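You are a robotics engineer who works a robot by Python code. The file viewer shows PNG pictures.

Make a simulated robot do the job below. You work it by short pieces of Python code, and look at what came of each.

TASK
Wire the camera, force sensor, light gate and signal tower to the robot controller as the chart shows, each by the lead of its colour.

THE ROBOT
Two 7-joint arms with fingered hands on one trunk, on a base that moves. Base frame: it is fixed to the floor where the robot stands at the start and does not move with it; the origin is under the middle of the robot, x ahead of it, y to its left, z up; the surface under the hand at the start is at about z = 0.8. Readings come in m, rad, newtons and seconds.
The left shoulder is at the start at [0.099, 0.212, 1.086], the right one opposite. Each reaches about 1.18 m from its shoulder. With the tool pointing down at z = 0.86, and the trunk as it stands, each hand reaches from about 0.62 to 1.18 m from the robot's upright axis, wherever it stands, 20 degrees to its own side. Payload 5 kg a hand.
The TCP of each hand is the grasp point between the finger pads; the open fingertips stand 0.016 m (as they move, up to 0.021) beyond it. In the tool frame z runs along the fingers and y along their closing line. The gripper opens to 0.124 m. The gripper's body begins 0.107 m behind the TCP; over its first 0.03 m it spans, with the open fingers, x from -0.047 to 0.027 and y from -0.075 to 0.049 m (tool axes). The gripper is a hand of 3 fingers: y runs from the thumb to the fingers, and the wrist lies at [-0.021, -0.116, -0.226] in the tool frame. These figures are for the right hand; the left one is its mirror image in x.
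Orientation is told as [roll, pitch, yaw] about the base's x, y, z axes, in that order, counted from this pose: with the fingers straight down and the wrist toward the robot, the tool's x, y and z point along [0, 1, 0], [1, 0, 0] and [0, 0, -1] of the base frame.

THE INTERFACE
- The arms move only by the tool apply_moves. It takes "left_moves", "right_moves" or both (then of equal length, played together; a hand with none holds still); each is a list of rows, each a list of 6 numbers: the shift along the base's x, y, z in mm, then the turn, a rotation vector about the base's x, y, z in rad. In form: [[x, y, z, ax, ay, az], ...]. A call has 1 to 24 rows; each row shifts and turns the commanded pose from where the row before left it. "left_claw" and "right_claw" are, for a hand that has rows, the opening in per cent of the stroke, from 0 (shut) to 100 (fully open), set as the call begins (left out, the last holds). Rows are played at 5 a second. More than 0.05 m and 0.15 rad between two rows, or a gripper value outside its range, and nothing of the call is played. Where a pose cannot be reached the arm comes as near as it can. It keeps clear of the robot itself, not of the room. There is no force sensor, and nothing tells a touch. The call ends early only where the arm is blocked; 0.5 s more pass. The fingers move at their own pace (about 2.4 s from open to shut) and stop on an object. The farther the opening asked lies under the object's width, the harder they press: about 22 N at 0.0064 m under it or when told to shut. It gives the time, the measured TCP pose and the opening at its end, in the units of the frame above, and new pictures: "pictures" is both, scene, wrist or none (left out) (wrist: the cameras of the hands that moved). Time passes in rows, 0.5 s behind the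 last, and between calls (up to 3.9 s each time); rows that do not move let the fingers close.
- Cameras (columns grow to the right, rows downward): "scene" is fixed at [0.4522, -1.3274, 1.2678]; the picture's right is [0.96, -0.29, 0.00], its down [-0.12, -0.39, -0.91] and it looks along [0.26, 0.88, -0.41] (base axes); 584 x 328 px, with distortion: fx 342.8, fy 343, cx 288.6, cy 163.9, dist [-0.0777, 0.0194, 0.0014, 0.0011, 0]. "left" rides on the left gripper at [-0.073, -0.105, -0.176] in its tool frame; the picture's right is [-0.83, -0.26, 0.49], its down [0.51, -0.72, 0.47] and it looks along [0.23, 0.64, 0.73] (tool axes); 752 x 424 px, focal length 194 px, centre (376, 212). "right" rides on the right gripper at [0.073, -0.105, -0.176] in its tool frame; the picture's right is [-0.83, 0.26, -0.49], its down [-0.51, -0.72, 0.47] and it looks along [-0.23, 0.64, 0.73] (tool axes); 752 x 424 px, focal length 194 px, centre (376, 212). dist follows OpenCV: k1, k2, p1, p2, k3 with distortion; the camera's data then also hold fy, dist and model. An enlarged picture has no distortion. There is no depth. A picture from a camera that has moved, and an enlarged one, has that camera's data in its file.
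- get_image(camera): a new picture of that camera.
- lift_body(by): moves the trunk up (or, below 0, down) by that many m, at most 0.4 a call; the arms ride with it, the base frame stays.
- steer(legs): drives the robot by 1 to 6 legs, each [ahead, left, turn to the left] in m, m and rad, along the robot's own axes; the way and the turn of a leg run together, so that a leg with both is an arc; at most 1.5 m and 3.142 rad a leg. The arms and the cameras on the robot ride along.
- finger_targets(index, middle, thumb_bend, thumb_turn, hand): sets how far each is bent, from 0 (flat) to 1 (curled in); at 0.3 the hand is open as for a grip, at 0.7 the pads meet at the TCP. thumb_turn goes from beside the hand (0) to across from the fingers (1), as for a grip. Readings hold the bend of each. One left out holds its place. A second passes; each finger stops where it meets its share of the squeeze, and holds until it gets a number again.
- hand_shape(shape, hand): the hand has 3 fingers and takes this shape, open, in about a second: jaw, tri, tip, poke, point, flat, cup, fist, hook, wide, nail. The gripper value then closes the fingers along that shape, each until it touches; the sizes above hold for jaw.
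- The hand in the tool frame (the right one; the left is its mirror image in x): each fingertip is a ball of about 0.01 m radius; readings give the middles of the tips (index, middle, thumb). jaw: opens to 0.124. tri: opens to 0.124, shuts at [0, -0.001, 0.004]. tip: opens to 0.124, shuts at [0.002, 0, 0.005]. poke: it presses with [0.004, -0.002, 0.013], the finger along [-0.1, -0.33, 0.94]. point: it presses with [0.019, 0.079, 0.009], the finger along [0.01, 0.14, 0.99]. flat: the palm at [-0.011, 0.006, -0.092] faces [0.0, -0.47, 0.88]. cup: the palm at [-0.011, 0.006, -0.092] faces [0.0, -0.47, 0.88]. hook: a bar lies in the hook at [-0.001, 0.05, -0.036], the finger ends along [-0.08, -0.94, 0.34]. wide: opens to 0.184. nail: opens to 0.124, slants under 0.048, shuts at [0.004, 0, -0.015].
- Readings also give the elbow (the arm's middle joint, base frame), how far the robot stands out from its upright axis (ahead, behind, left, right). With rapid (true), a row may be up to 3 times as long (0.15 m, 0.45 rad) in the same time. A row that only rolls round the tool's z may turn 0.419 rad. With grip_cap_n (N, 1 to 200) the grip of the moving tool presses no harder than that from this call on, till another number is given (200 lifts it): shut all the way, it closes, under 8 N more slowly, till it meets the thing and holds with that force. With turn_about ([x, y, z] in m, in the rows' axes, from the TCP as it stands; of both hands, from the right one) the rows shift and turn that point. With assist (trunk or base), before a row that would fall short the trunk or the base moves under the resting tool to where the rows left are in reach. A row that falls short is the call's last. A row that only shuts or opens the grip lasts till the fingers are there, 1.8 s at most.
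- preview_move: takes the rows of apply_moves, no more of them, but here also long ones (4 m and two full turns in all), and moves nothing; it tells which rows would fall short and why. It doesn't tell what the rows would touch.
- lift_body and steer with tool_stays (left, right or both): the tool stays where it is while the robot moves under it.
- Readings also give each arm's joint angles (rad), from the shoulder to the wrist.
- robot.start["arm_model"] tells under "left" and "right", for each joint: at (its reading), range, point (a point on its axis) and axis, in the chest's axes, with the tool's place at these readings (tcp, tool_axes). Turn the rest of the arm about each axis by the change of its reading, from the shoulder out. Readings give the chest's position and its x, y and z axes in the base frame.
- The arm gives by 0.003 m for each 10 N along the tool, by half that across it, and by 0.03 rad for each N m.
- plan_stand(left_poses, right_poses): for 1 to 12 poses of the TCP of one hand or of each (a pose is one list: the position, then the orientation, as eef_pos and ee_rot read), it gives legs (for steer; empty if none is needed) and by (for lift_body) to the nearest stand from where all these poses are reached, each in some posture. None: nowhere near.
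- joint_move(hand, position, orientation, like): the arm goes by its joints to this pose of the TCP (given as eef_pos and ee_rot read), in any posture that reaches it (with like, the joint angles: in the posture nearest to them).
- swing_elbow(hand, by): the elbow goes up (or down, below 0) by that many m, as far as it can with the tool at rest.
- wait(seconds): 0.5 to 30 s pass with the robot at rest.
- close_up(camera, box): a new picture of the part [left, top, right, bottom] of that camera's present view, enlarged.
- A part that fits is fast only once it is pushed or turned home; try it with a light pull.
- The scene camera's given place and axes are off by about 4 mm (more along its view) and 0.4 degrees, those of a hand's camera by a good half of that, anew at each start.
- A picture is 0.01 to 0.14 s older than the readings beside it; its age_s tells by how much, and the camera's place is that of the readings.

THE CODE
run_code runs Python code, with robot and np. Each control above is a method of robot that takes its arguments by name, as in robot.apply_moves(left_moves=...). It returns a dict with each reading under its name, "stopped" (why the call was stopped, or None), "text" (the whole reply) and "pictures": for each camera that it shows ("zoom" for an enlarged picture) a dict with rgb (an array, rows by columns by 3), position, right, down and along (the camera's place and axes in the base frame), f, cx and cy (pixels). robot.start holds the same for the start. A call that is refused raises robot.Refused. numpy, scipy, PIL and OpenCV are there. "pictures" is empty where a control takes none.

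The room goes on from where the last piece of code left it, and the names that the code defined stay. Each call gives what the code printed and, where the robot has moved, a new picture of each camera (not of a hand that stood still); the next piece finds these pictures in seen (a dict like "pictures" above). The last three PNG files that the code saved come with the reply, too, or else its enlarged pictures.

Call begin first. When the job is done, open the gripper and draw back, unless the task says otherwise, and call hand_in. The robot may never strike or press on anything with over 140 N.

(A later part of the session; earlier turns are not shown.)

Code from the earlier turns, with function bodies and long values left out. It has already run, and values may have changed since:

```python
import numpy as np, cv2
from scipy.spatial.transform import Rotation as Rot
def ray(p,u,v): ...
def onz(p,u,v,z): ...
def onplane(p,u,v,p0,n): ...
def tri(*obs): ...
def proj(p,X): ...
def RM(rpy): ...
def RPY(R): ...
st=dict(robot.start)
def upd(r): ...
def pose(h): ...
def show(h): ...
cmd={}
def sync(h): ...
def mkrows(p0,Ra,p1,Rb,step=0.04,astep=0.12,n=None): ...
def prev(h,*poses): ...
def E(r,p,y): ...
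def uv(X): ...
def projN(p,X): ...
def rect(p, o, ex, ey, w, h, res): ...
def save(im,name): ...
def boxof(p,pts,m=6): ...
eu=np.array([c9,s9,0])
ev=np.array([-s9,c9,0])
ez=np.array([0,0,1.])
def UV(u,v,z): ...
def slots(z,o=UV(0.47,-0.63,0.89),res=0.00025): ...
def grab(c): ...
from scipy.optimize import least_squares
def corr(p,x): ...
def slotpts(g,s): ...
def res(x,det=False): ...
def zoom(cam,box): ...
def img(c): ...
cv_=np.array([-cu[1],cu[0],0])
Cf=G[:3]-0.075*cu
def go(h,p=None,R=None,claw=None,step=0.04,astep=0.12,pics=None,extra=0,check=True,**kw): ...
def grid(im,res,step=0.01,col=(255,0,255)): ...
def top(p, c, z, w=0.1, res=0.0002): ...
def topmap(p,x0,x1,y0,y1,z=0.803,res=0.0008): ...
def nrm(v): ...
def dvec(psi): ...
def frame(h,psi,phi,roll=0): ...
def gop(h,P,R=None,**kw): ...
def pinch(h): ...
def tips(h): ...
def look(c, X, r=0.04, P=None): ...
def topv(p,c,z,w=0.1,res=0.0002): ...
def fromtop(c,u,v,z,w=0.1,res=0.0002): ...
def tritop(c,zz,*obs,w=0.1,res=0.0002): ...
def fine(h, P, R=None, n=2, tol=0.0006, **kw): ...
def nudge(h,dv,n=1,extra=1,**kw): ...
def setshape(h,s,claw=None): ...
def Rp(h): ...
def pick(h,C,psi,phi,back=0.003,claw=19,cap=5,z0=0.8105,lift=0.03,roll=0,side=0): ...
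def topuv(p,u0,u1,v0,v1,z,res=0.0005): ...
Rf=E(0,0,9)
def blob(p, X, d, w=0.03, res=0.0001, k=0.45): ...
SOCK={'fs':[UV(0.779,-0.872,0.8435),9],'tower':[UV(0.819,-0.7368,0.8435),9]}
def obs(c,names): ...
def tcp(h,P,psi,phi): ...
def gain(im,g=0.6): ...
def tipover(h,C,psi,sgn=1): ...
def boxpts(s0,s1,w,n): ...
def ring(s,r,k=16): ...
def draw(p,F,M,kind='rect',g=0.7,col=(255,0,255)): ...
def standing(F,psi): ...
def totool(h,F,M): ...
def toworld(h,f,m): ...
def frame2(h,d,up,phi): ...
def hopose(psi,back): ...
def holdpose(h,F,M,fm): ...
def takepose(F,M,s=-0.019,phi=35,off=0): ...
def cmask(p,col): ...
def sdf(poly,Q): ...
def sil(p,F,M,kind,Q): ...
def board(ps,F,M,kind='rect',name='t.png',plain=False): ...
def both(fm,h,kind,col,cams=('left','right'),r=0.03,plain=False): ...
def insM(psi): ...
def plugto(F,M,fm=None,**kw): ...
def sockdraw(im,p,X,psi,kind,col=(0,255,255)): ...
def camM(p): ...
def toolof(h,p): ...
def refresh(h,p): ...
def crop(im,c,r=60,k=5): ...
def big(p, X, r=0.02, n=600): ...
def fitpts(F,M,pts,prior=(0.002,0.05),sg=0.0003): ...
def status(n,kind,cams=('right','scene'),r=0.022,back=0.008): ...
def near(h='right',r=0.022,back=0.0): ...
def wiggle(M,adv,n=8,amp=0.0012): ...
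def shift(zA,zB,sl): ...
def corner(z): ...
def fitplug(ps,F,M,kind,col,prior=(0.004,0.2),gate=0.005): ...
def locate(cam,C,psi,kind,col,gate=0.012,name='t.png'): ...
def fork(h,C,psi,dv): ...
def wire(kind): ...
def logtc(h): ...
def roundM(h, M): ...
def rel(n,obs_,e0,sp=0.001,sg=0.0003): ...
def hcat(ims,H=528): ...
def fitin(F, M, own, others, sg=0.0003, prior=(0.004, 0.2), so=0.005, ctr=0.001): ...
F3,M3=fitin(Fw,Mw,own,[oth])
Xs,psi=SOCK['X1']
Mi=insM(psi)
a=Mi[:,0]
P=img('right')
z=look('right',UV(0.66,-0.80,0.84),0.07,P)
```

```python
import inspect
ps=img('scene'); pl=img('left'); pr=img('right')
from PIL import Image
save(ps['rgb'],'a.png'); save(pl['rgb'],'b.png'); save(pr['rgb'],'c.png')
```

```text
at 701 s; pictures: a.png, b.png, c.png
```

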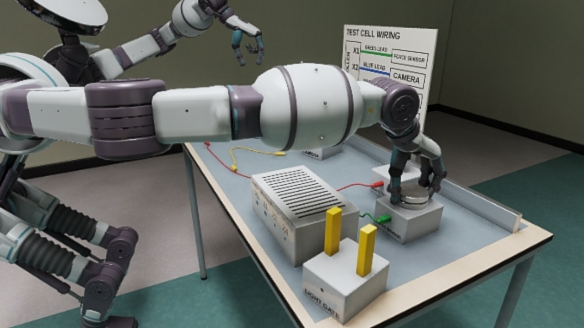

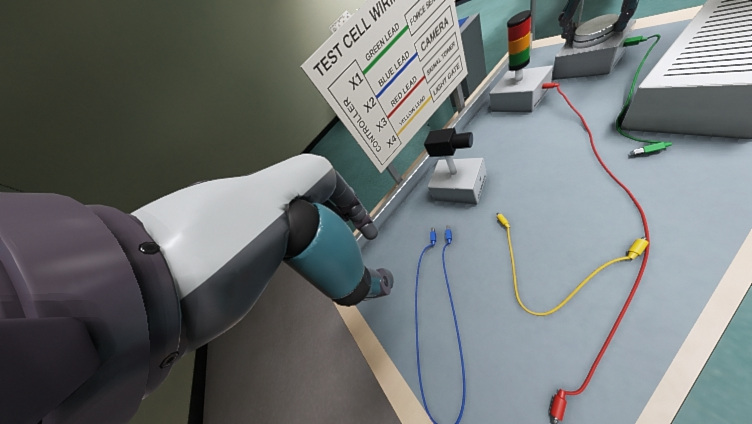

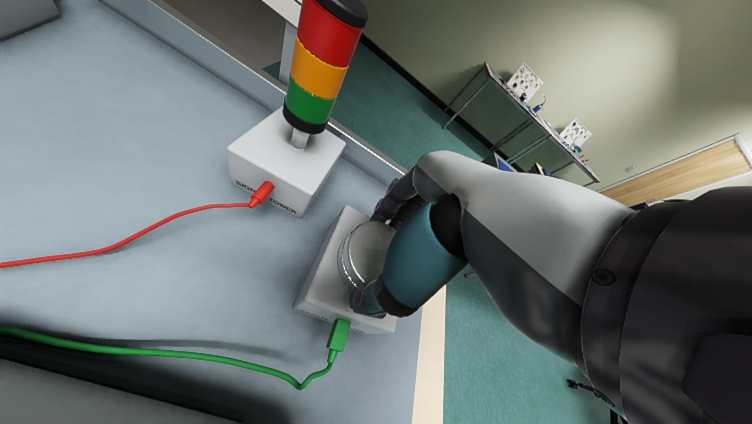

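```python
X=onz(pl,652,149,0.808);print(X,uv(X))
z=look('left',X,0.07)
Xg=onz(pr,341,325,0.8445+0.002);print(Xg,uv(Xg))
zr=look('right',Xg,0.03)
zs=look('scene',Xg,0.04)
save(topv(z,X,0.808,0.16,0.0003),'a.png');save(z['rgb'],'b.png');save(hcat([gain(zr['rgb']),gain(zs['rgb'])]),'c.png')
print(st['base_pose'] if 'base_pose' in st else [k for k in st])
```

```text
[ 0.6592 -0.4956  0.808 ] [ 0.5736 -0.5926  0.808 ]
[ 0.8501 -0.7592  0.8465] [ 0.7209 -0.8828  0.8465]
['stopped', 'text', 'clock', 'left_eef_pos', 'left_ee_rot', 'left_gripper_width', 'left_shape', 'left_bend', 'left_fingertips', 'left_joint angles', 'left_elbow', 'right_eef_pos', 'right_ee_rot', 'right_gripper_width', 'right_shape', 'right_bend', 'right_fingertips', 'right_joint angles', 'right_elbow', 'trunk travel left (down, up)', 'robot x, y, heading', 'stands out', 'chest position', 'chest axes', 'pictures', 'arm_model', "right joints allow a turn about the tool's z of", "left joints allow a turn about the tool's z of", 'right hand out of reach, approached as far as the arm can']
at 701 s; pictures: a.png, b.png, c.png
```

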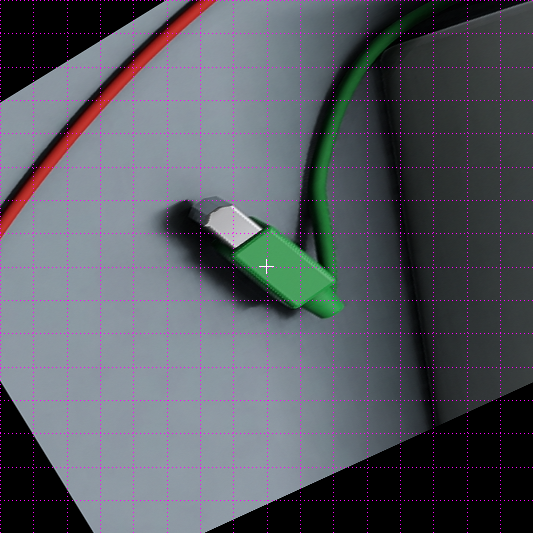

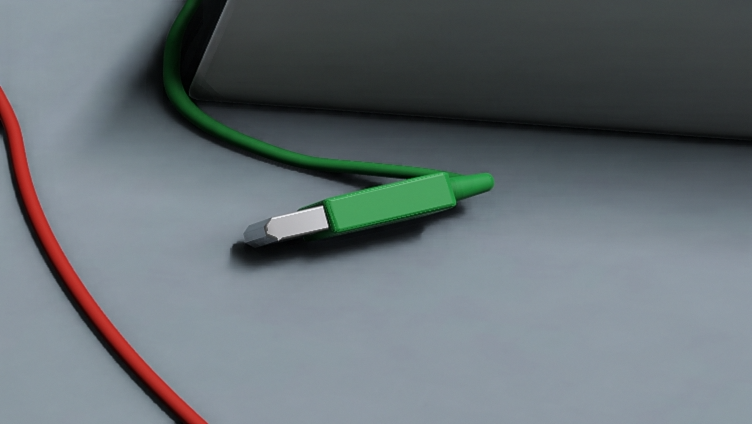

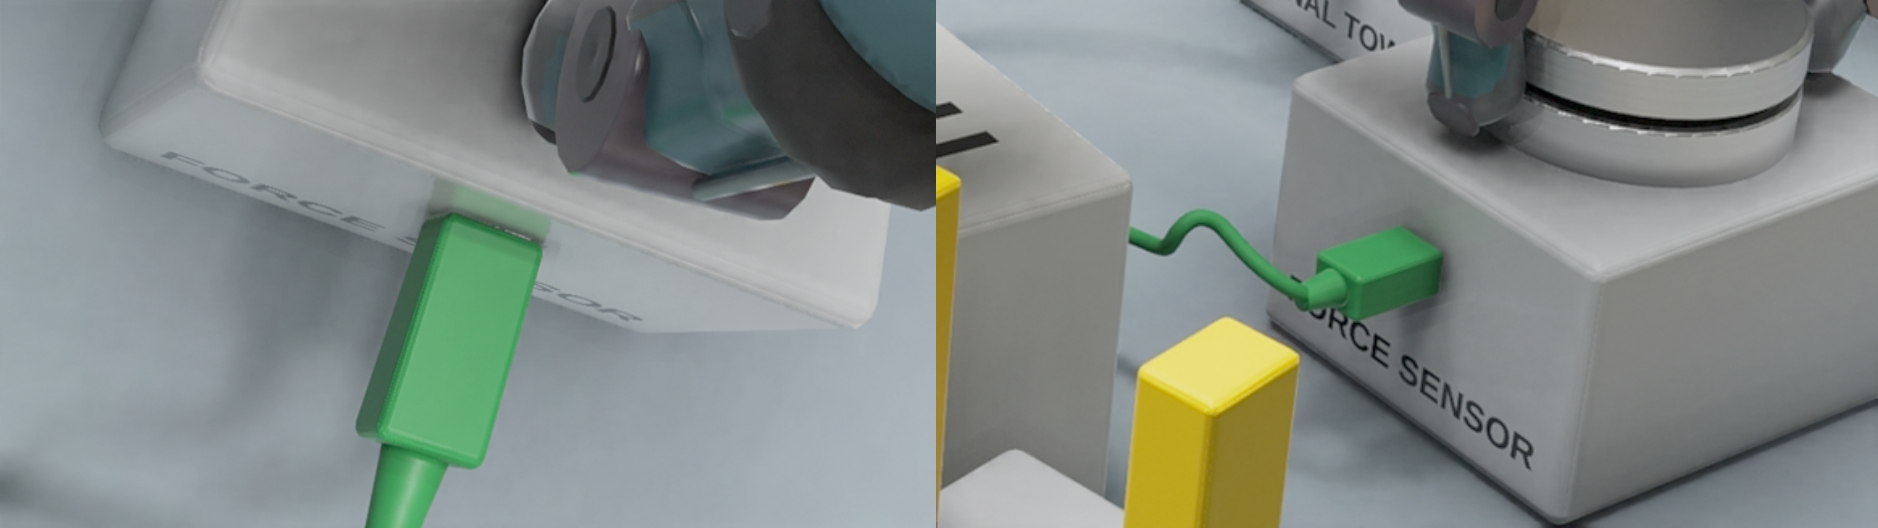

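```python
C,psi,F,M=locate('left',(0.656,-0.499),52,'rect','green')
print(st['left_shape'],st['left_fingertips'],pose('left')[0])
sync('left')
R=frame('left',psi+180,30)
Pg=F-0.0045*M[:,0]
gop('left',np.array([0.70,-0.3,1.0]),R,claw=16)
gop('left',np.array([Pg[0],Pg[1],0.93]),R,claw=16)
gop('left',np.array([Pg[0],Pg[1],0.865]),R,claw=16,extra=1)
C,psi,F,M=locate('left',C,psi,'rect','green')
```

```text
fit shift mm (axis,wide,narrow) [0.5 0.  4.9] turn deg [ 0.  -8.9 -0. ]
fit shift mm (axis,wide,narrow) [ 0.   0.  -0.1] turn deg [ 0.   0.3 -0. ]
centre [ 0.6601 -0.5015  0.808 ] psi 43.5
tip [[-0.0014, 0.0291, 0.0049], [0.0117, -0.005, -0.0564], [0.0005, -0.0303, 0.0024]] [0.6993 0.0016 1.103 ]
  track err mm [-1.7 -4.4 -1.5] deg [ 0.1  0.2 -0.3]
fit shift mm (axis,wide,narrow) [ 2.   0.  -2.2] turn deg [-0.   4.7 -0. ]
fit shift mm (axis,wide,narrow) [ 0.   0.  -0.1] turn deg [-0.   0.2 -0. ]
centre [ 0.6599 -0.4985  0.808 ] psi 48.4
at 706 s; pictures: scene, left, t.png
```

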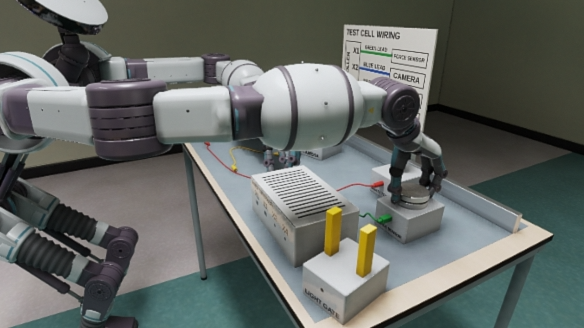

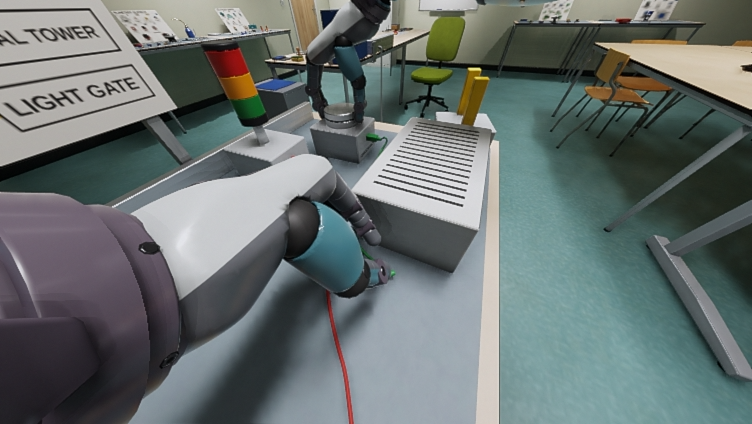

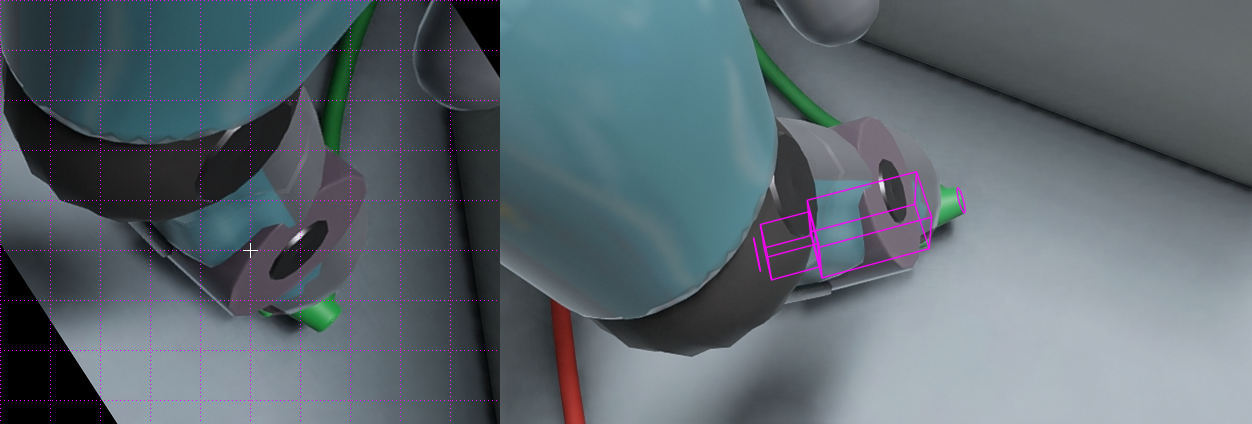

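```python
gop('left',np.array([Pg[0],Pg[1],0.865])+0.035*dvec(50),R,extra=1)
z1=look('left',np.array([0.66,-0.499,0.808]),0.04)
save(np.hstack([topv(z1,(0.66,-0.499),0.808,0.1)[:424],z1['rgb'][:424]]),'t.png')
```

```text
track err mm [-0.1 -2.9  0.8] deg [-0.  -0.  -0.2]
at 707 s; pictures: scene, left, t.png
```

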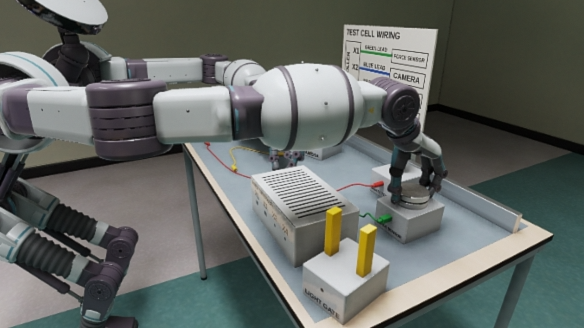

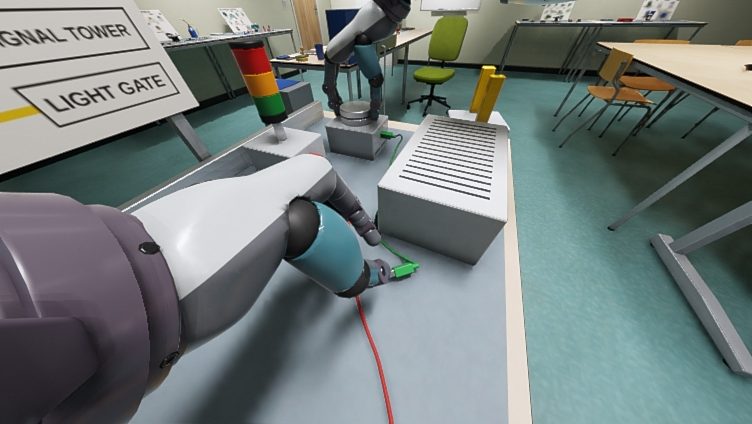

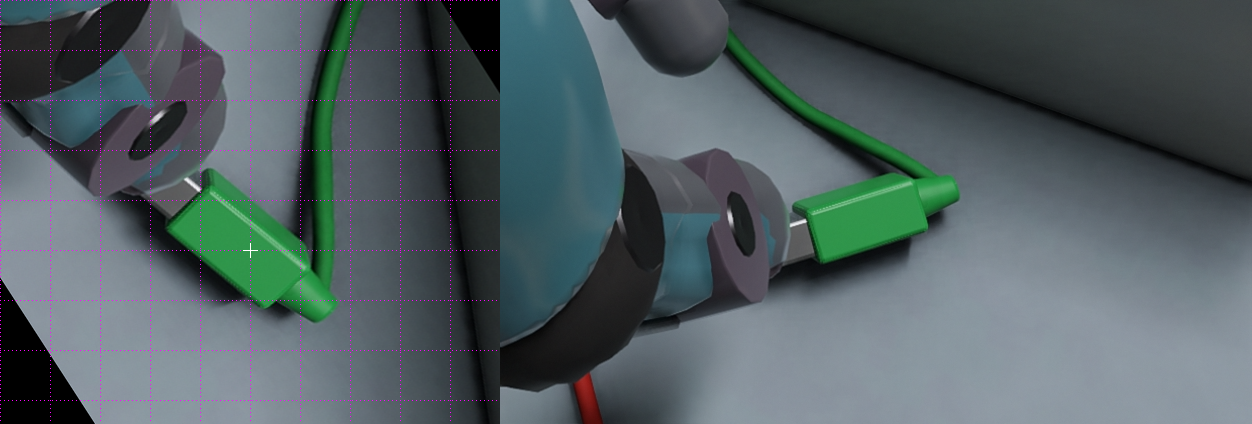

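```python
F0,M0=standing(np.array([0.66,-0.4985])+0.0125*dvec(49)[:2],49)
F1,M1=fitplug([z,z1],F0,M0,'rect','green',prior=(0.01,0.6),gate=0.01)
F1,M1=fitplug([z,z1],F1,M1,'rect','green',prior=(0.01,0.6),gate=0.003)
print(F1,M1,np.degrees(np.arctan2(M1[1,0],M1[0,0])))
board([z,z1],F1,M1,'rect')
```

```text
fit shift mm (axis,wide,narrow) [ 2.1  5.4 -1.4] turn deg [12.6 -2.9  4.9]
fit shift mm (axis,wide,narrow) [-0.2  0.3 -1.3] turn deg [-17.1   4.9   2.4]
[ 0.6672 -0.4857  0.8156] [[ 0.6333 -0.1444  0.7603]
 [ 0.7637 -0.0427 -0.6442]
 [ 0.1254  0.9886  0.0832]] 50.333240871756466
at 707 s; pictures: t.png
```

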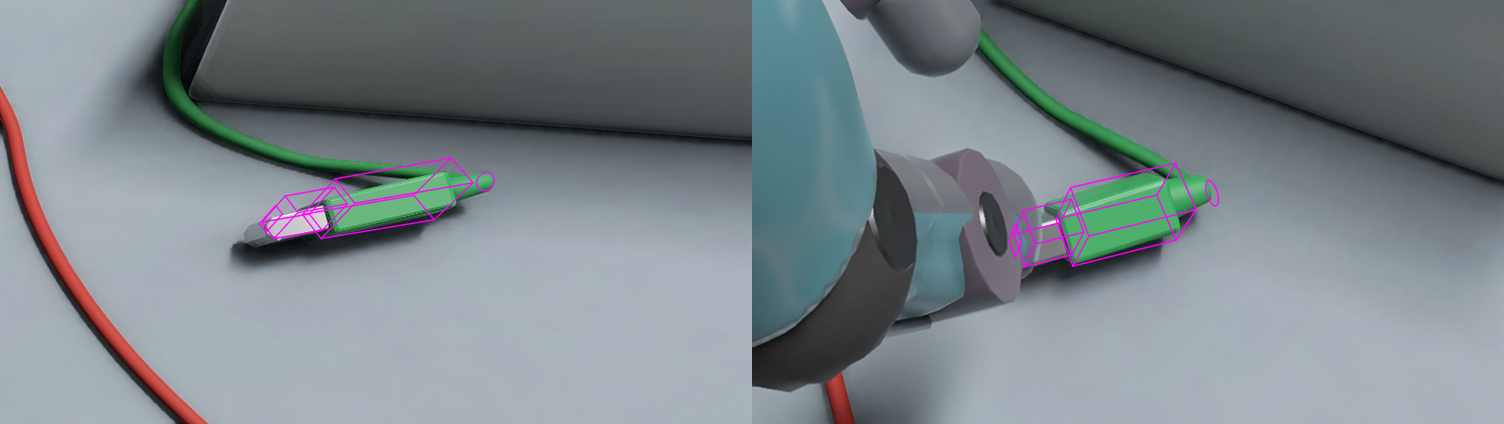

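```python
print(z['position'],z1['position'])
for a_,b_ in [((326,200),(307,214)),((333,233),(319,263)),((446,172),(413,182)),((456,204),(427,226)),((492,181),(457,187))]:
    print(tri((z,*a_),(z1,*b_)))
gop('left',np.array([Pg[0],Pg[1],0.885])+0.045*dvec(50)+0.07*dvec(-40)*0,R,extra=1)
zz=look('right',np.array([0.66,-0.499,0.808]),0.04) if False else None
```

```text
[ 0.5648 -0.0359  1.2705] [ 0.6217 -0.3766  1.0539]
(array([ 0.6692, -0.4849,  0.8197]), [0.0008, 0.0008])
(array([ 0.6629, -0.4801,  0.8122]), [0.001, 0.001])
(array([ 0.6535, -0.504 ,  0.8197]), [0.0009, 0.0009])
(array([ 0.6472, -0.5005,  0.8118]), [0.0011, 0.0011])
(array([ 0.6459, -0.5137,  0.8098]), [0.0011, 0.0011])
  track err mm [-2.  -2.5  1.3] deg [-0.  -0.  -0.2]
at 707 s; pictures: scene, left
```

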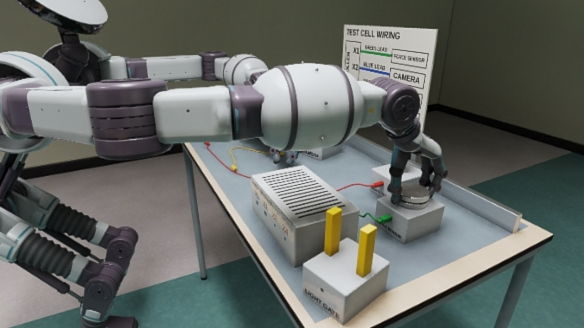

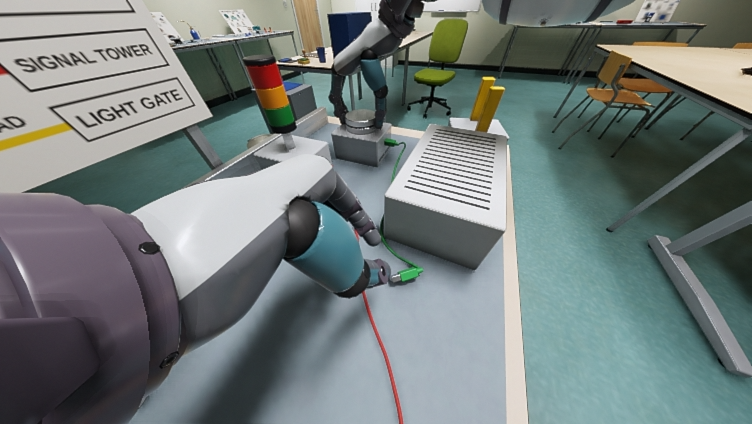

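```python
z2=look('left',np.array([0.66,-0.499,0.808]),0.04)
a=dvec(50);h_=dvec(140);w=0.707*(h_+ez);M0=np.array([a,w,np.cross(a,w)]).T
F0=np.array([0.666,-0.490,0.809])
pr_=(0.01,0.01,0.01,0.3,0.3,0.3)
F1,M1=fitplug([z1,z2,z],F0,M0,'rect','green',prior=(0.003,0.2),gate=0.003)
print(F1,M1,np.degrees(np.arctan2(M1[1,0],M1[0,0])))
board([z,z1,z2],F1,M1,'rect')
```

```text
fit shift mm (axis,wide,narrow) [ 1.2 -3.8 -0.3] turn deg [-2.   2.4 -5.3]
[ 0.669  -0.491   0.8049] [[ 0.6676 -0.5004  0.5511]
 [ 0.7385  0.5388 -0.4051]
 [-0.0942  0.6774  0.7293]] 47.88877133019572
at 707 s; pictures: t.png
```

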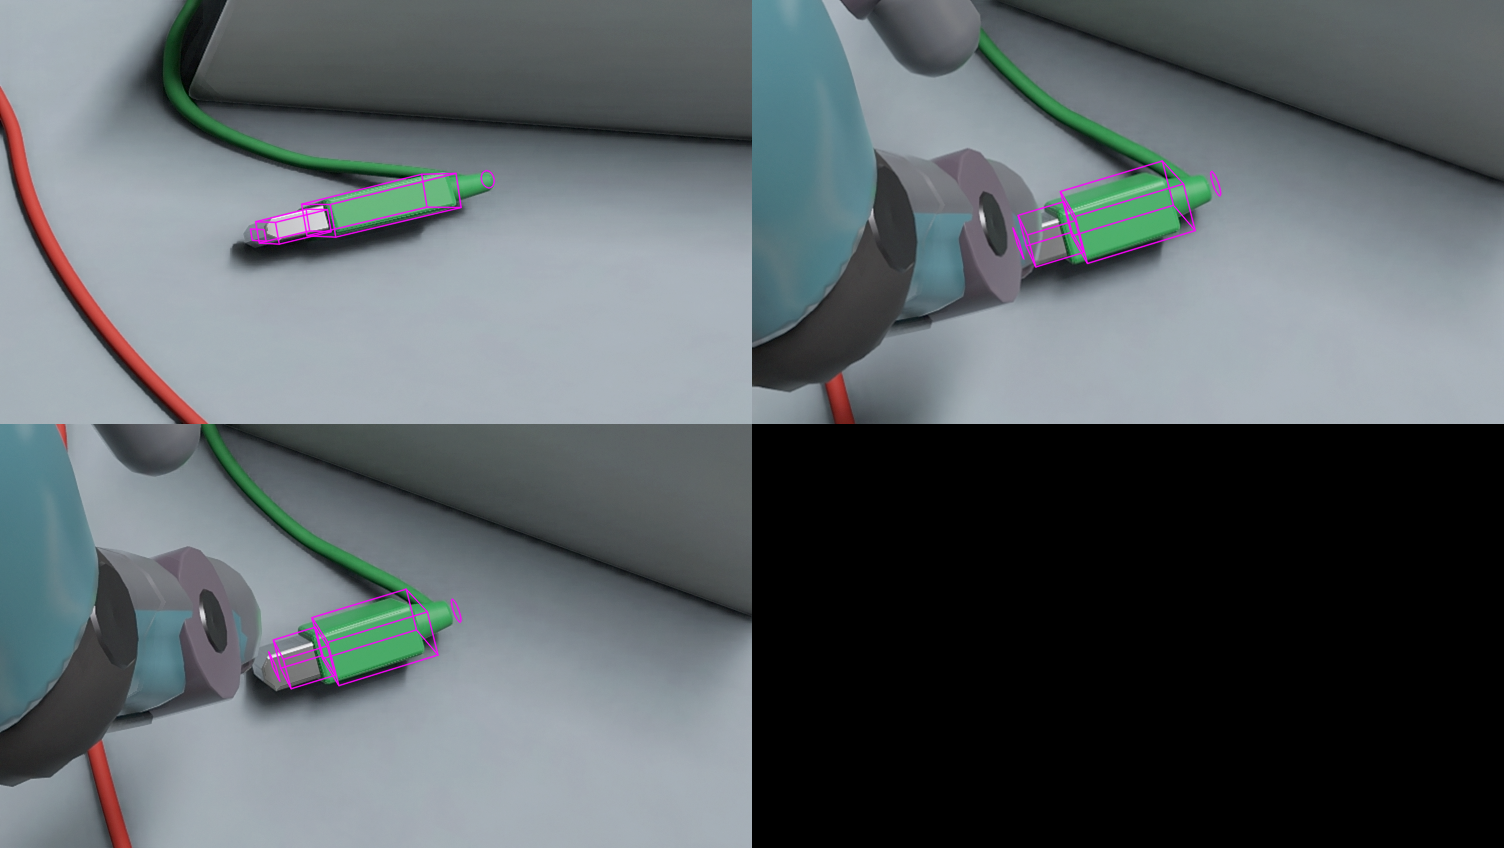

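```python
pts=[(z1,307,214,(0,7.3,5.3)),(z1,319,263,(0,7.3,-5.3)),(z1,413,182,(-25,7.3,5.3)),(z1,427,226,(-25,7.3,-5.3)),(z1,293,200,(0,-7.3,5.3)),
(z2,316,218,(0,7.3,5.3)),(z2,330,260,(0,7.3,-5.3)),(z2,411,188,(-25,7.3,5.3)),(z2,424,226,(-25,7.3,-5.3)),(z2,300,204,(0,-7.3,5.3))]
def fitz(F,M,pts,zc,sz=0.0005):
    def un(x): return F+x[:3],M@Rot.from_rotvec(x[3:]).as_matrix()
    def f(x):
        F2,M2=un(x)
        return np.concatenate([(proj(p,F2+M2@(np.array(X)/1000))-(u,v))/(p['f']/((F-p['position'])@p['along']))/0.0004 for p,u,v,X in pts]+[[(F2[2]-zc)/sz,((F2-0.025*M2[:,0])[2]-zc)/sz/3]])
    s=least_squares(f,np.zeros(6),x_scale=np.r_[[0.001]*3,[0.05]*3]);print((s.fun*0.4).round(1));return un(s.x)
F1,M1=fitz(F0,M0,pts,0.809);print(F1,M1,np.degrees(np.arctan2(M1[1,0],M1[0,0])),np.degrees(np.arccos(M1[2,1])))
board([z1,z2],F1,M1,'rect')
```

```text
[ 0.3  0.2  0.5  0.   0.5 -0.4  0.3  0.3 -0.2  0.2 -0.4 -0.2 -0.9  0.4
  0.3 -0.8  0.1  0.5 -0.6 -0.3 -0.2  0.1]
[ 0.6704 -0.4864  0.8087] [[ 0.6304 -0.4824  0.6081]
 [ 0.7757  0.4228 -0.4685]
 [-0.0311  0.767   0.6407]] 50.900582940039484 39.914421061907
at 707 s; pictures: t.png
```

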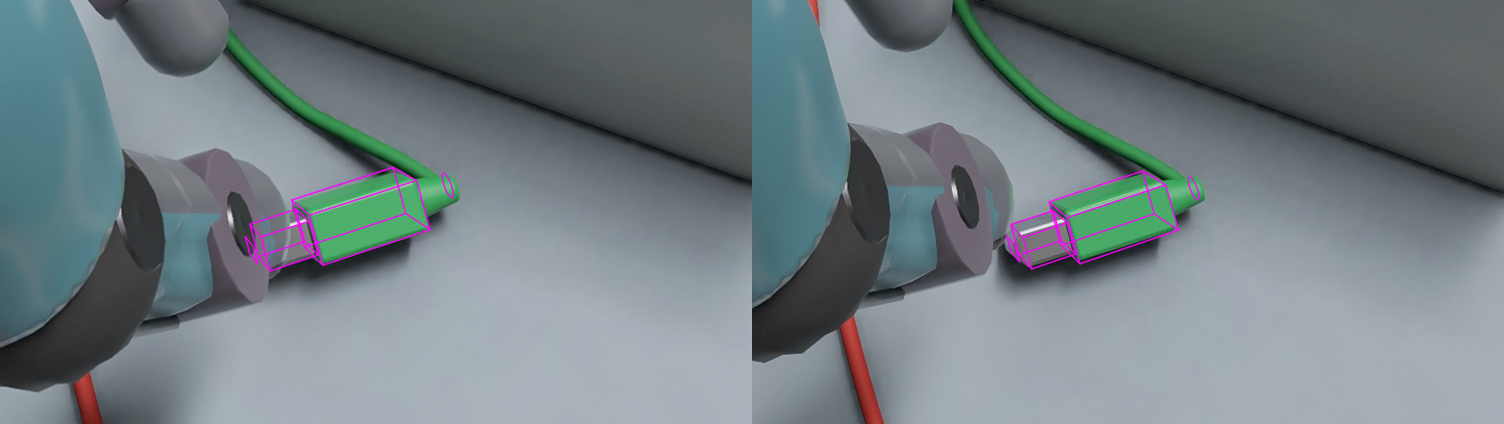

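```python
psi=50.9
pick('left',F1-0.0045*M1[:,0],psi+180,30,back=0,claw=19,cap=8,z0=0.8145,lift=0,roll=6)
z1=look('left',np.array([0.66,-0.499,0.808]),0.04)
Fs_,Ms_=standing(F1,psi)
save(np.hstack([z1['rgb'],draw(z1,Fs_,Ms_,'rect')]),'t.png')
```

```text
track err mm [2.6 0.5 2.1] deg [-0.1 -0.2 -0. ]
left pinch [ 0.6676 -0.489   0.8282] err mm [ 0.   0.9 -0.3]
[ 0.6671 -0.4899  0.8184] [0.821  0.8164]
0 [ 0.6668 -0.4896  0.8168] [0.8194 0.8136]
1 [ 0.6673 -0.49    0.8182] [0.8207 0.8147]
2 [ 0.6677 -0.4904  0.818 ] [0.8205 0.8145]
shut [ 0.667  -0.4898  0.8151] 0.0084 [-0.0032, 0.012, 0.0058] [-0.0019, -0.0157, 0.0032]
at 716 s; pictures: scene, left, t.png
```

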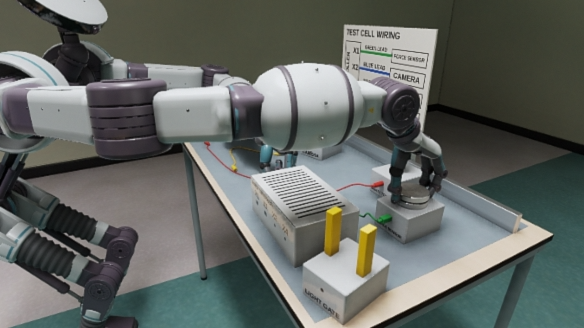

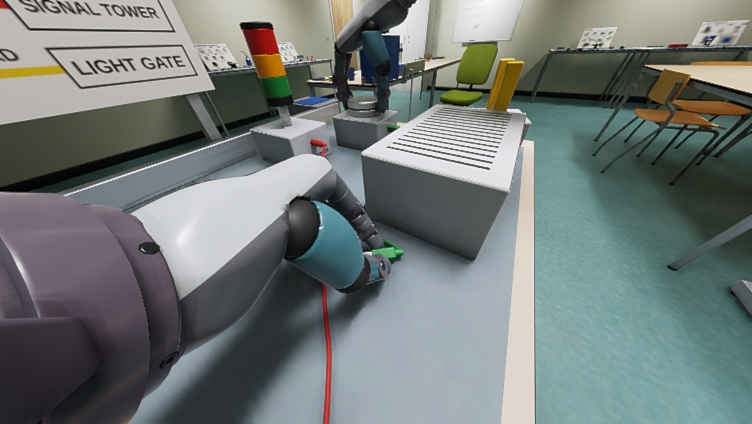

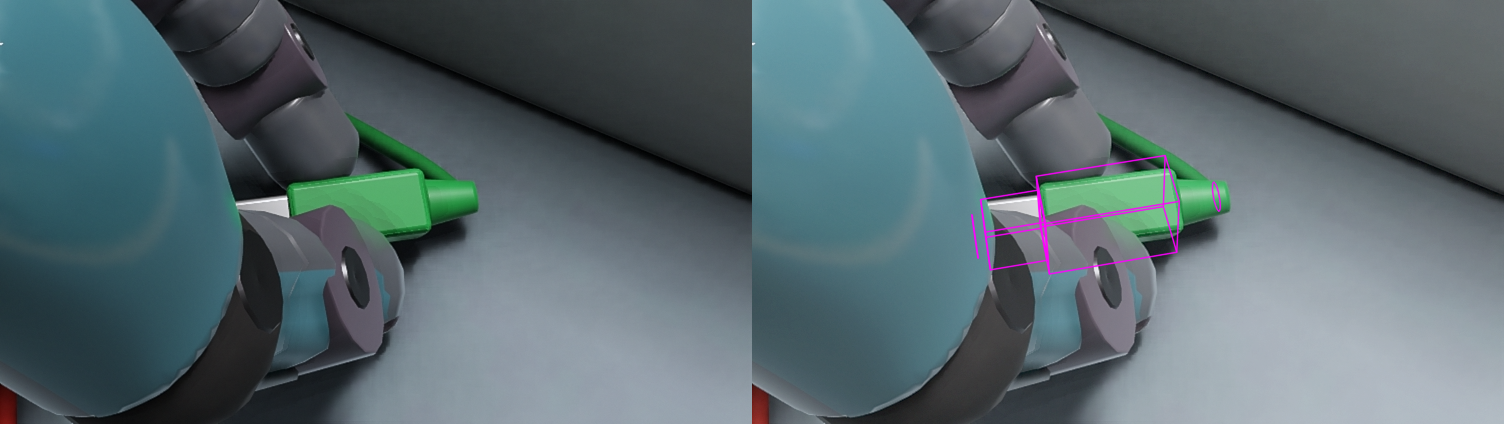

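```python
nudge('left',(0,0,0),extra=3,left_claw=19)
nudge('left',(0,0,0.012),n=2)
Pg=F1-0.0045*M1[:,0];Pg[2]=0.8125
R=frame('left',psi+180,30)
fine('left',Pg+(0,0,0.012),R,step=0.015)
for i in range(4):
    e=Pg-pinch('left');e[2]=max(e[2],-0.005)
    nudge('left',e*np.array([0.7,0.7,1]),extra=2);print(pinch('left'),tips('left')[[0,2],2],cmd['left'][0]-pose('left')[0])
z1=look('left',np.array([0.66,-0.499,0.808]),0.04)
save(np.hstack([z1['rgb'],draw(z1,F1,M1,'rect')]),'t.png')
```

```text
left pinch [ 0.6671 -0.4904  0.825 ] err mm [-0.5 -0.4  0.5]
[ 0.6667 -0.4887  0.8178] [0.8186 0.8164] [ 0.0013 -0.001   0.0018]
[ 0.6682 -0.4886  0.8151] [0.8158 0.8146] [ 0.0004 -0.002  -0.0005]
[ 0.6668 -0.4899  0.815 ] [0.8157 0.814 ] [ 0.0014 -0.0017 -0.003 ]
[ 0.6697 -0.4907  0.8136] [0.8143 0.814 ] [-0.0009 -0.0009 -0.0041]
at 724 s; pictures: scene, left, t.png
```

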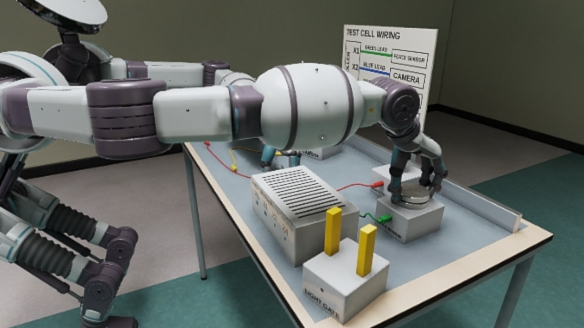

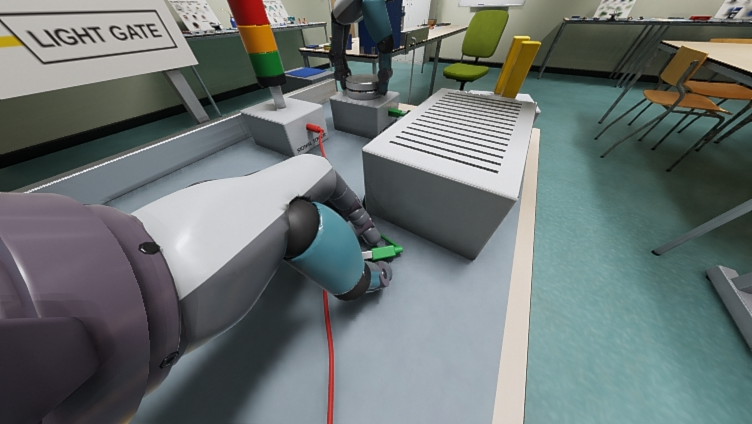

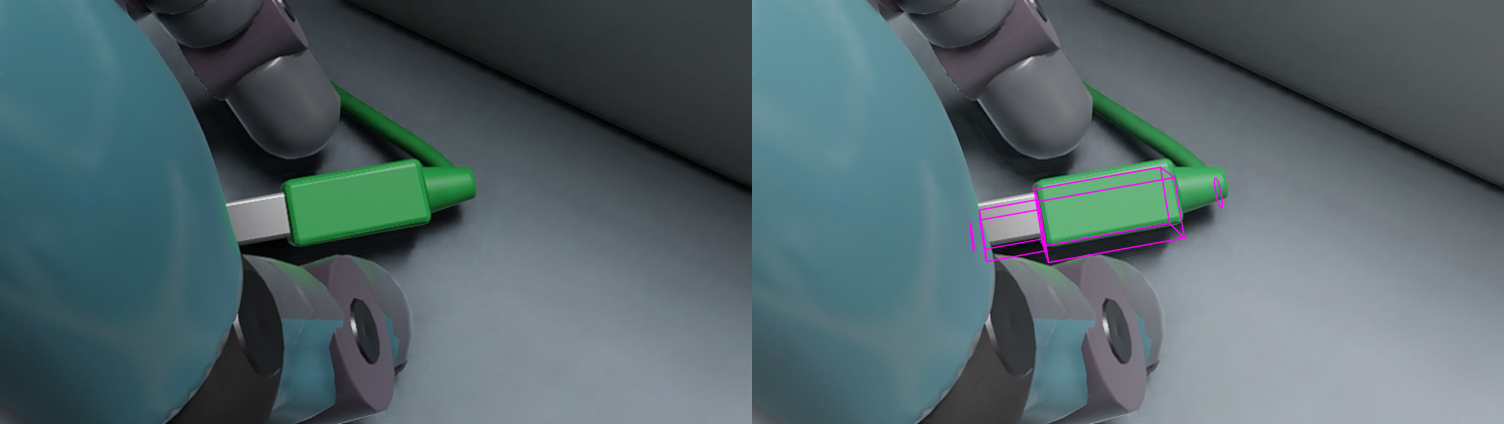

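```python
nudge('left',(0,0,0.003),extra=1);print(pinch('left'),cmd['left'][0]-pose('left')[0])
nudge('left',(0,0,0),extra=6,left_claw=0,grip_cap_n=8);print('shut',pinch('left'),st['left_gripper_width'],st['left_fingertips'])
z1=look('left',np.array([0.66,-0.499,0.808]),0.04)
save(np.hstack([z1['rgb'],draw(z1,F1,M1,'rect')]),'t.png')
```

```text
[ 0.6679 -0.4902  0.8141] [ 0.0009 -0.0014 -0.0016]
shut [ 0.6687 -0.491   0.8135] 0.0122 [[-0.0031, 0.012, 0.0038], [0.0124, -0.0036, -0.0701], [-0.0016, -0.0136, 0.0014]]
at 727 s; pictures: scene, left, t.png
```

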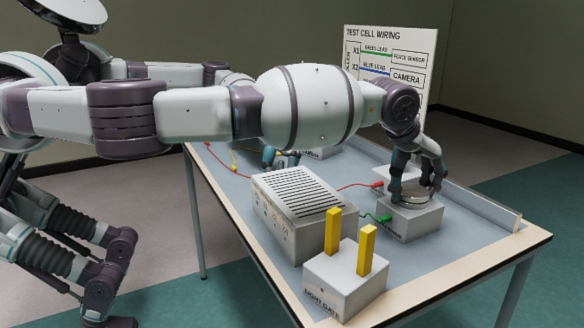

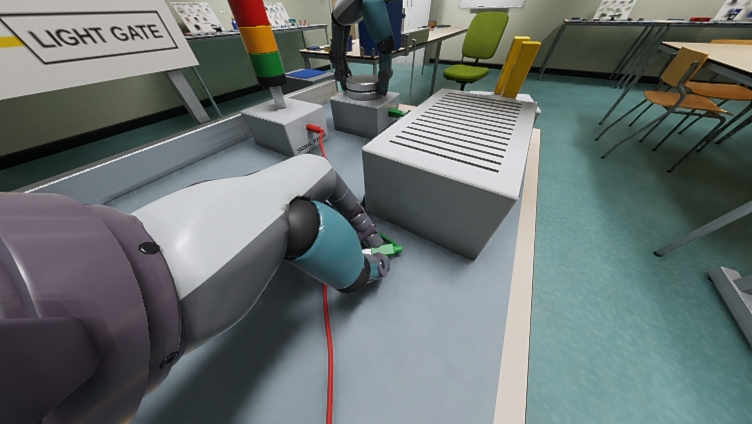

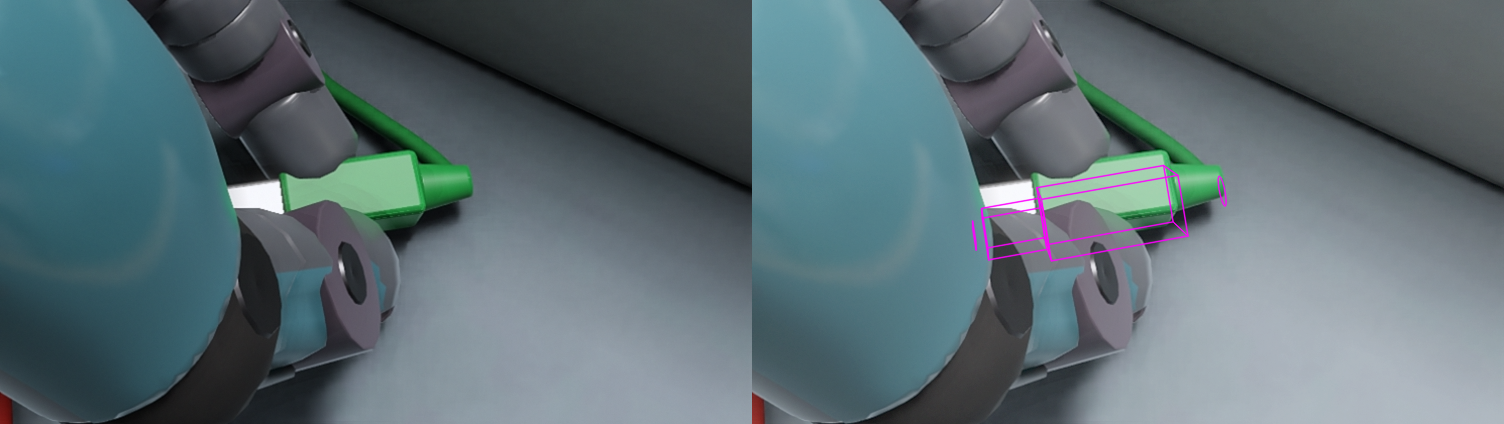

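```python
nudge('left',(0,0,0.012),n=3,extra=2);print(pinch('left'),st['left_gripper_width'],st['left_fingertips'])
z2=look('left',np.array([0.66,-0.499,0.82]),0.04)
save(np.hstack([z1['rgb'],z2['rgb']]),'t.png')
```

```text
[ 0.6692 -0.4904  0.8247] 0.0083 [[-0.0033, 0.012, 0.0051], [0.0127, -0.0039, -0.0661], [-0.0015, -0.0152, 0.0027]]
at 732 s; pictures: scene, left, t.png
```

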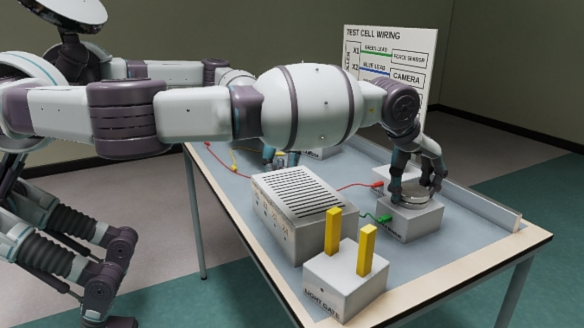

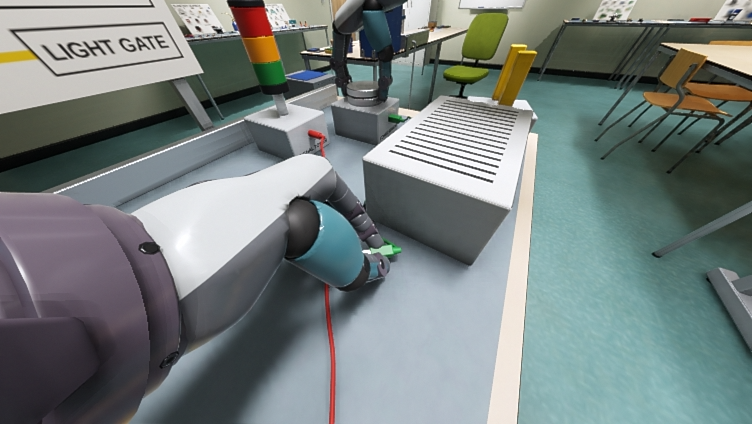

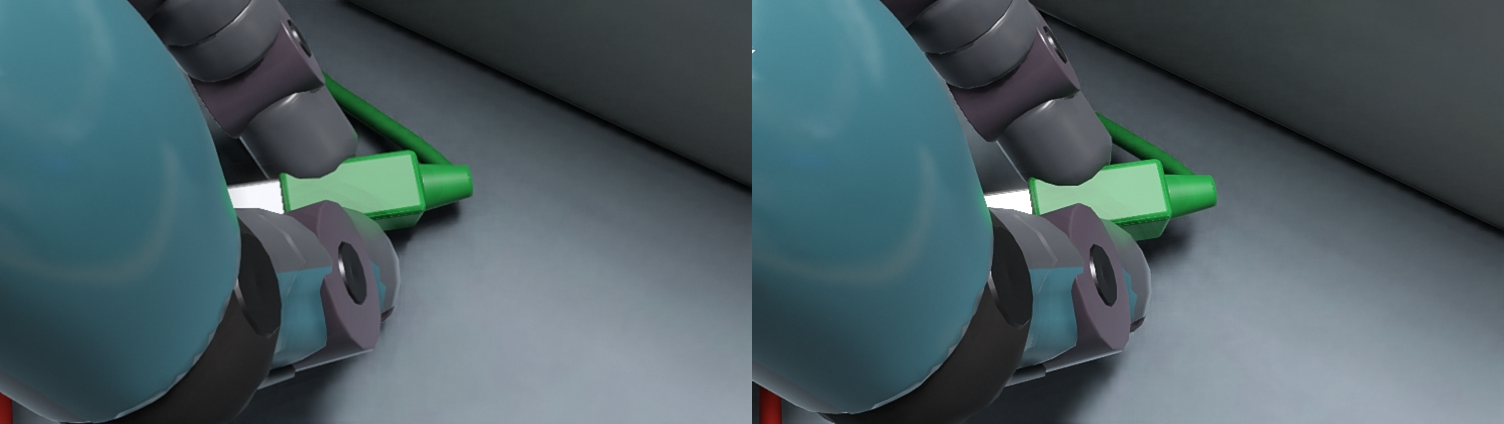

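```python
Fp,Mp=standing(F1,psi);Fp=Fp+np.array([0.001,-0.001,0.011])
Mp=Mp@Rot.from_rotvec([np.radians(15),0,0]).as_matrix() if (Mp@Rot.from_rotvec([np.radians(15),0,0]).as_matrix())[:,1]@dvec(141)>0 else Mp@Rot.from_rotvec([np.radians(-15),0,0]).as_matrix()
Fp,Mp=fitpts(Fp,Mp,[(z2,278,180,(0,7.3,5.3)),(z2,408,160,(-25,7.3,5.3)),(z2,418,218,(-25,7.3,-5.3)),(z2,411,239,(-25,-7.3,-5.3))],prior=(0.002,0.2))
print(Fp,Mp)
inA=totool('left',Fp,Mp)
im=draw(z2,Fp,Mp,'rect')
sync('left');R=cmd['left'][1]
gop('left',(0.71,-0.485,0.845),R,step=0.012)
gop('left',(0.76,-0.49,0.875),R,step=0.012)
gop('left',(0.775,-0.49,0.94),R,step=0.012,extra=1)
print(st['left_gripper_width'])
z3=look('left',toworld('left',*inA)[0],0.04)
save(np.hstack([im,draw(z3,*toworld('left',*inA),'rect')]),'t.png')
save(img('right')['rgb'],'r.png')
```

```text
shift [ 1.7 -0.4  0.6] turn [ 0.5 -1.4 -0.3] res mm [-0.2 -0.1  0.1  0.4  0.2 -0.3  0.  -0.1]
[ 0.673  -0.4866  0.8187] [[ 0.6502 -0.191   0.7353]
 [ 0.7597  0.1628 -0.6295]
 [ 0.0006  0.968   0.251 ]]
0.0081
at 738 s; pictures: scene, left, t.png, r.png
```

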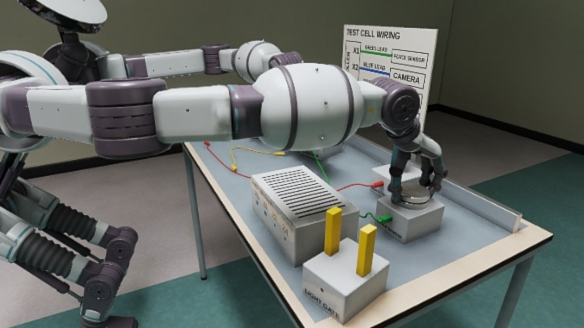

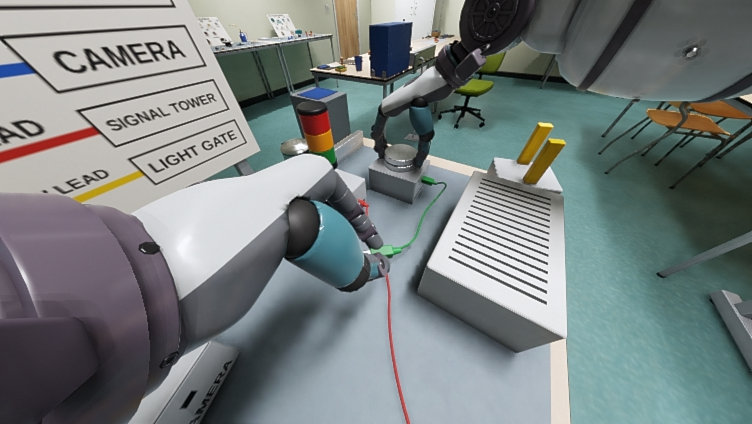

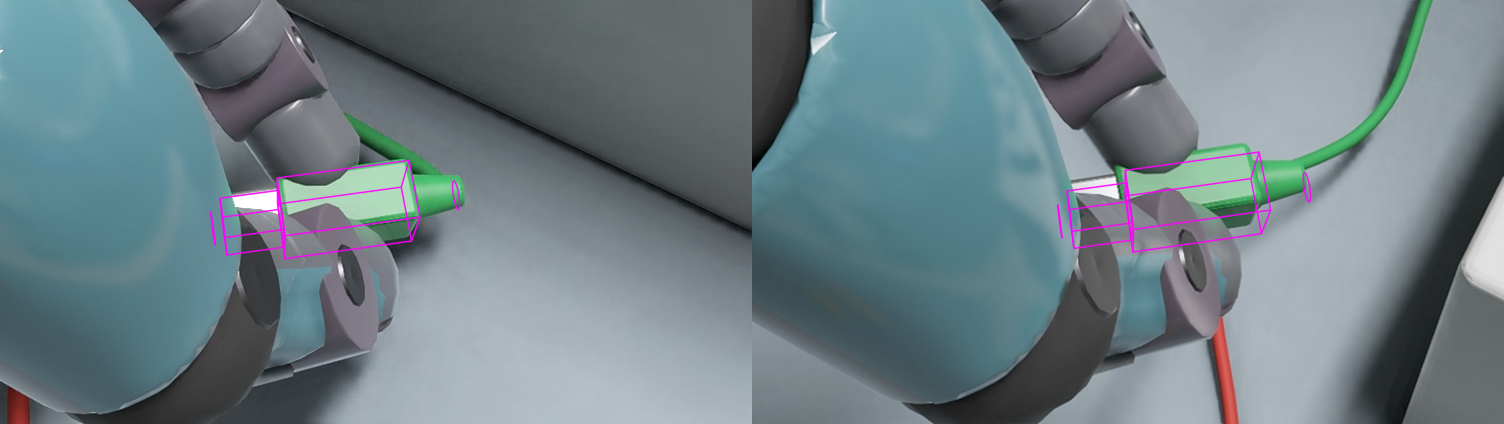

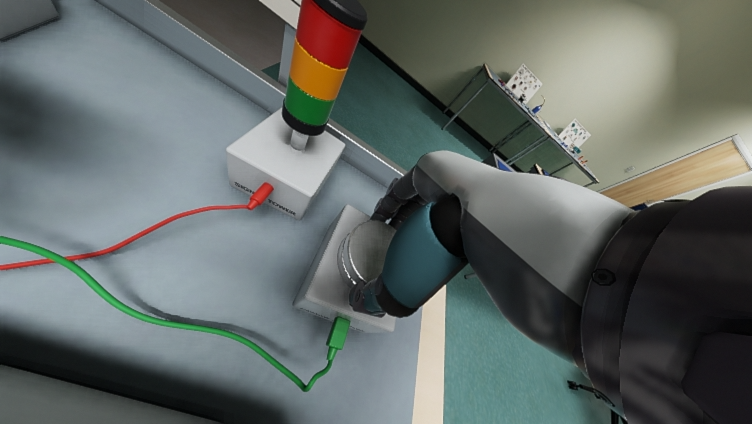

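```python
gop('left',(0.775,-0.49,1.01),R,step=0.015,extra=1)
print(uv(cmd['right'][0]),uv(pose('right')[0]))
nudge('right',-0.036*eu,n=8,extra=2)
print(uv(cmd['right'][0]),uv(pose('right')[0]),st['left_gripper_width'])
pr=img('right')
save(topuv(pr,0.60,0.92,-0.96,-0.62,0.868),'t.png')
```

```text
[ 0.794 -0.875  0.896] [ 0.792  -0.8761  0.8908]
[ 0.758 -0.875  0.896] [ 0.7606 -0.8734  0.8928] 0.0081
at 741 s; pictures: scene, right, left, t.png
```

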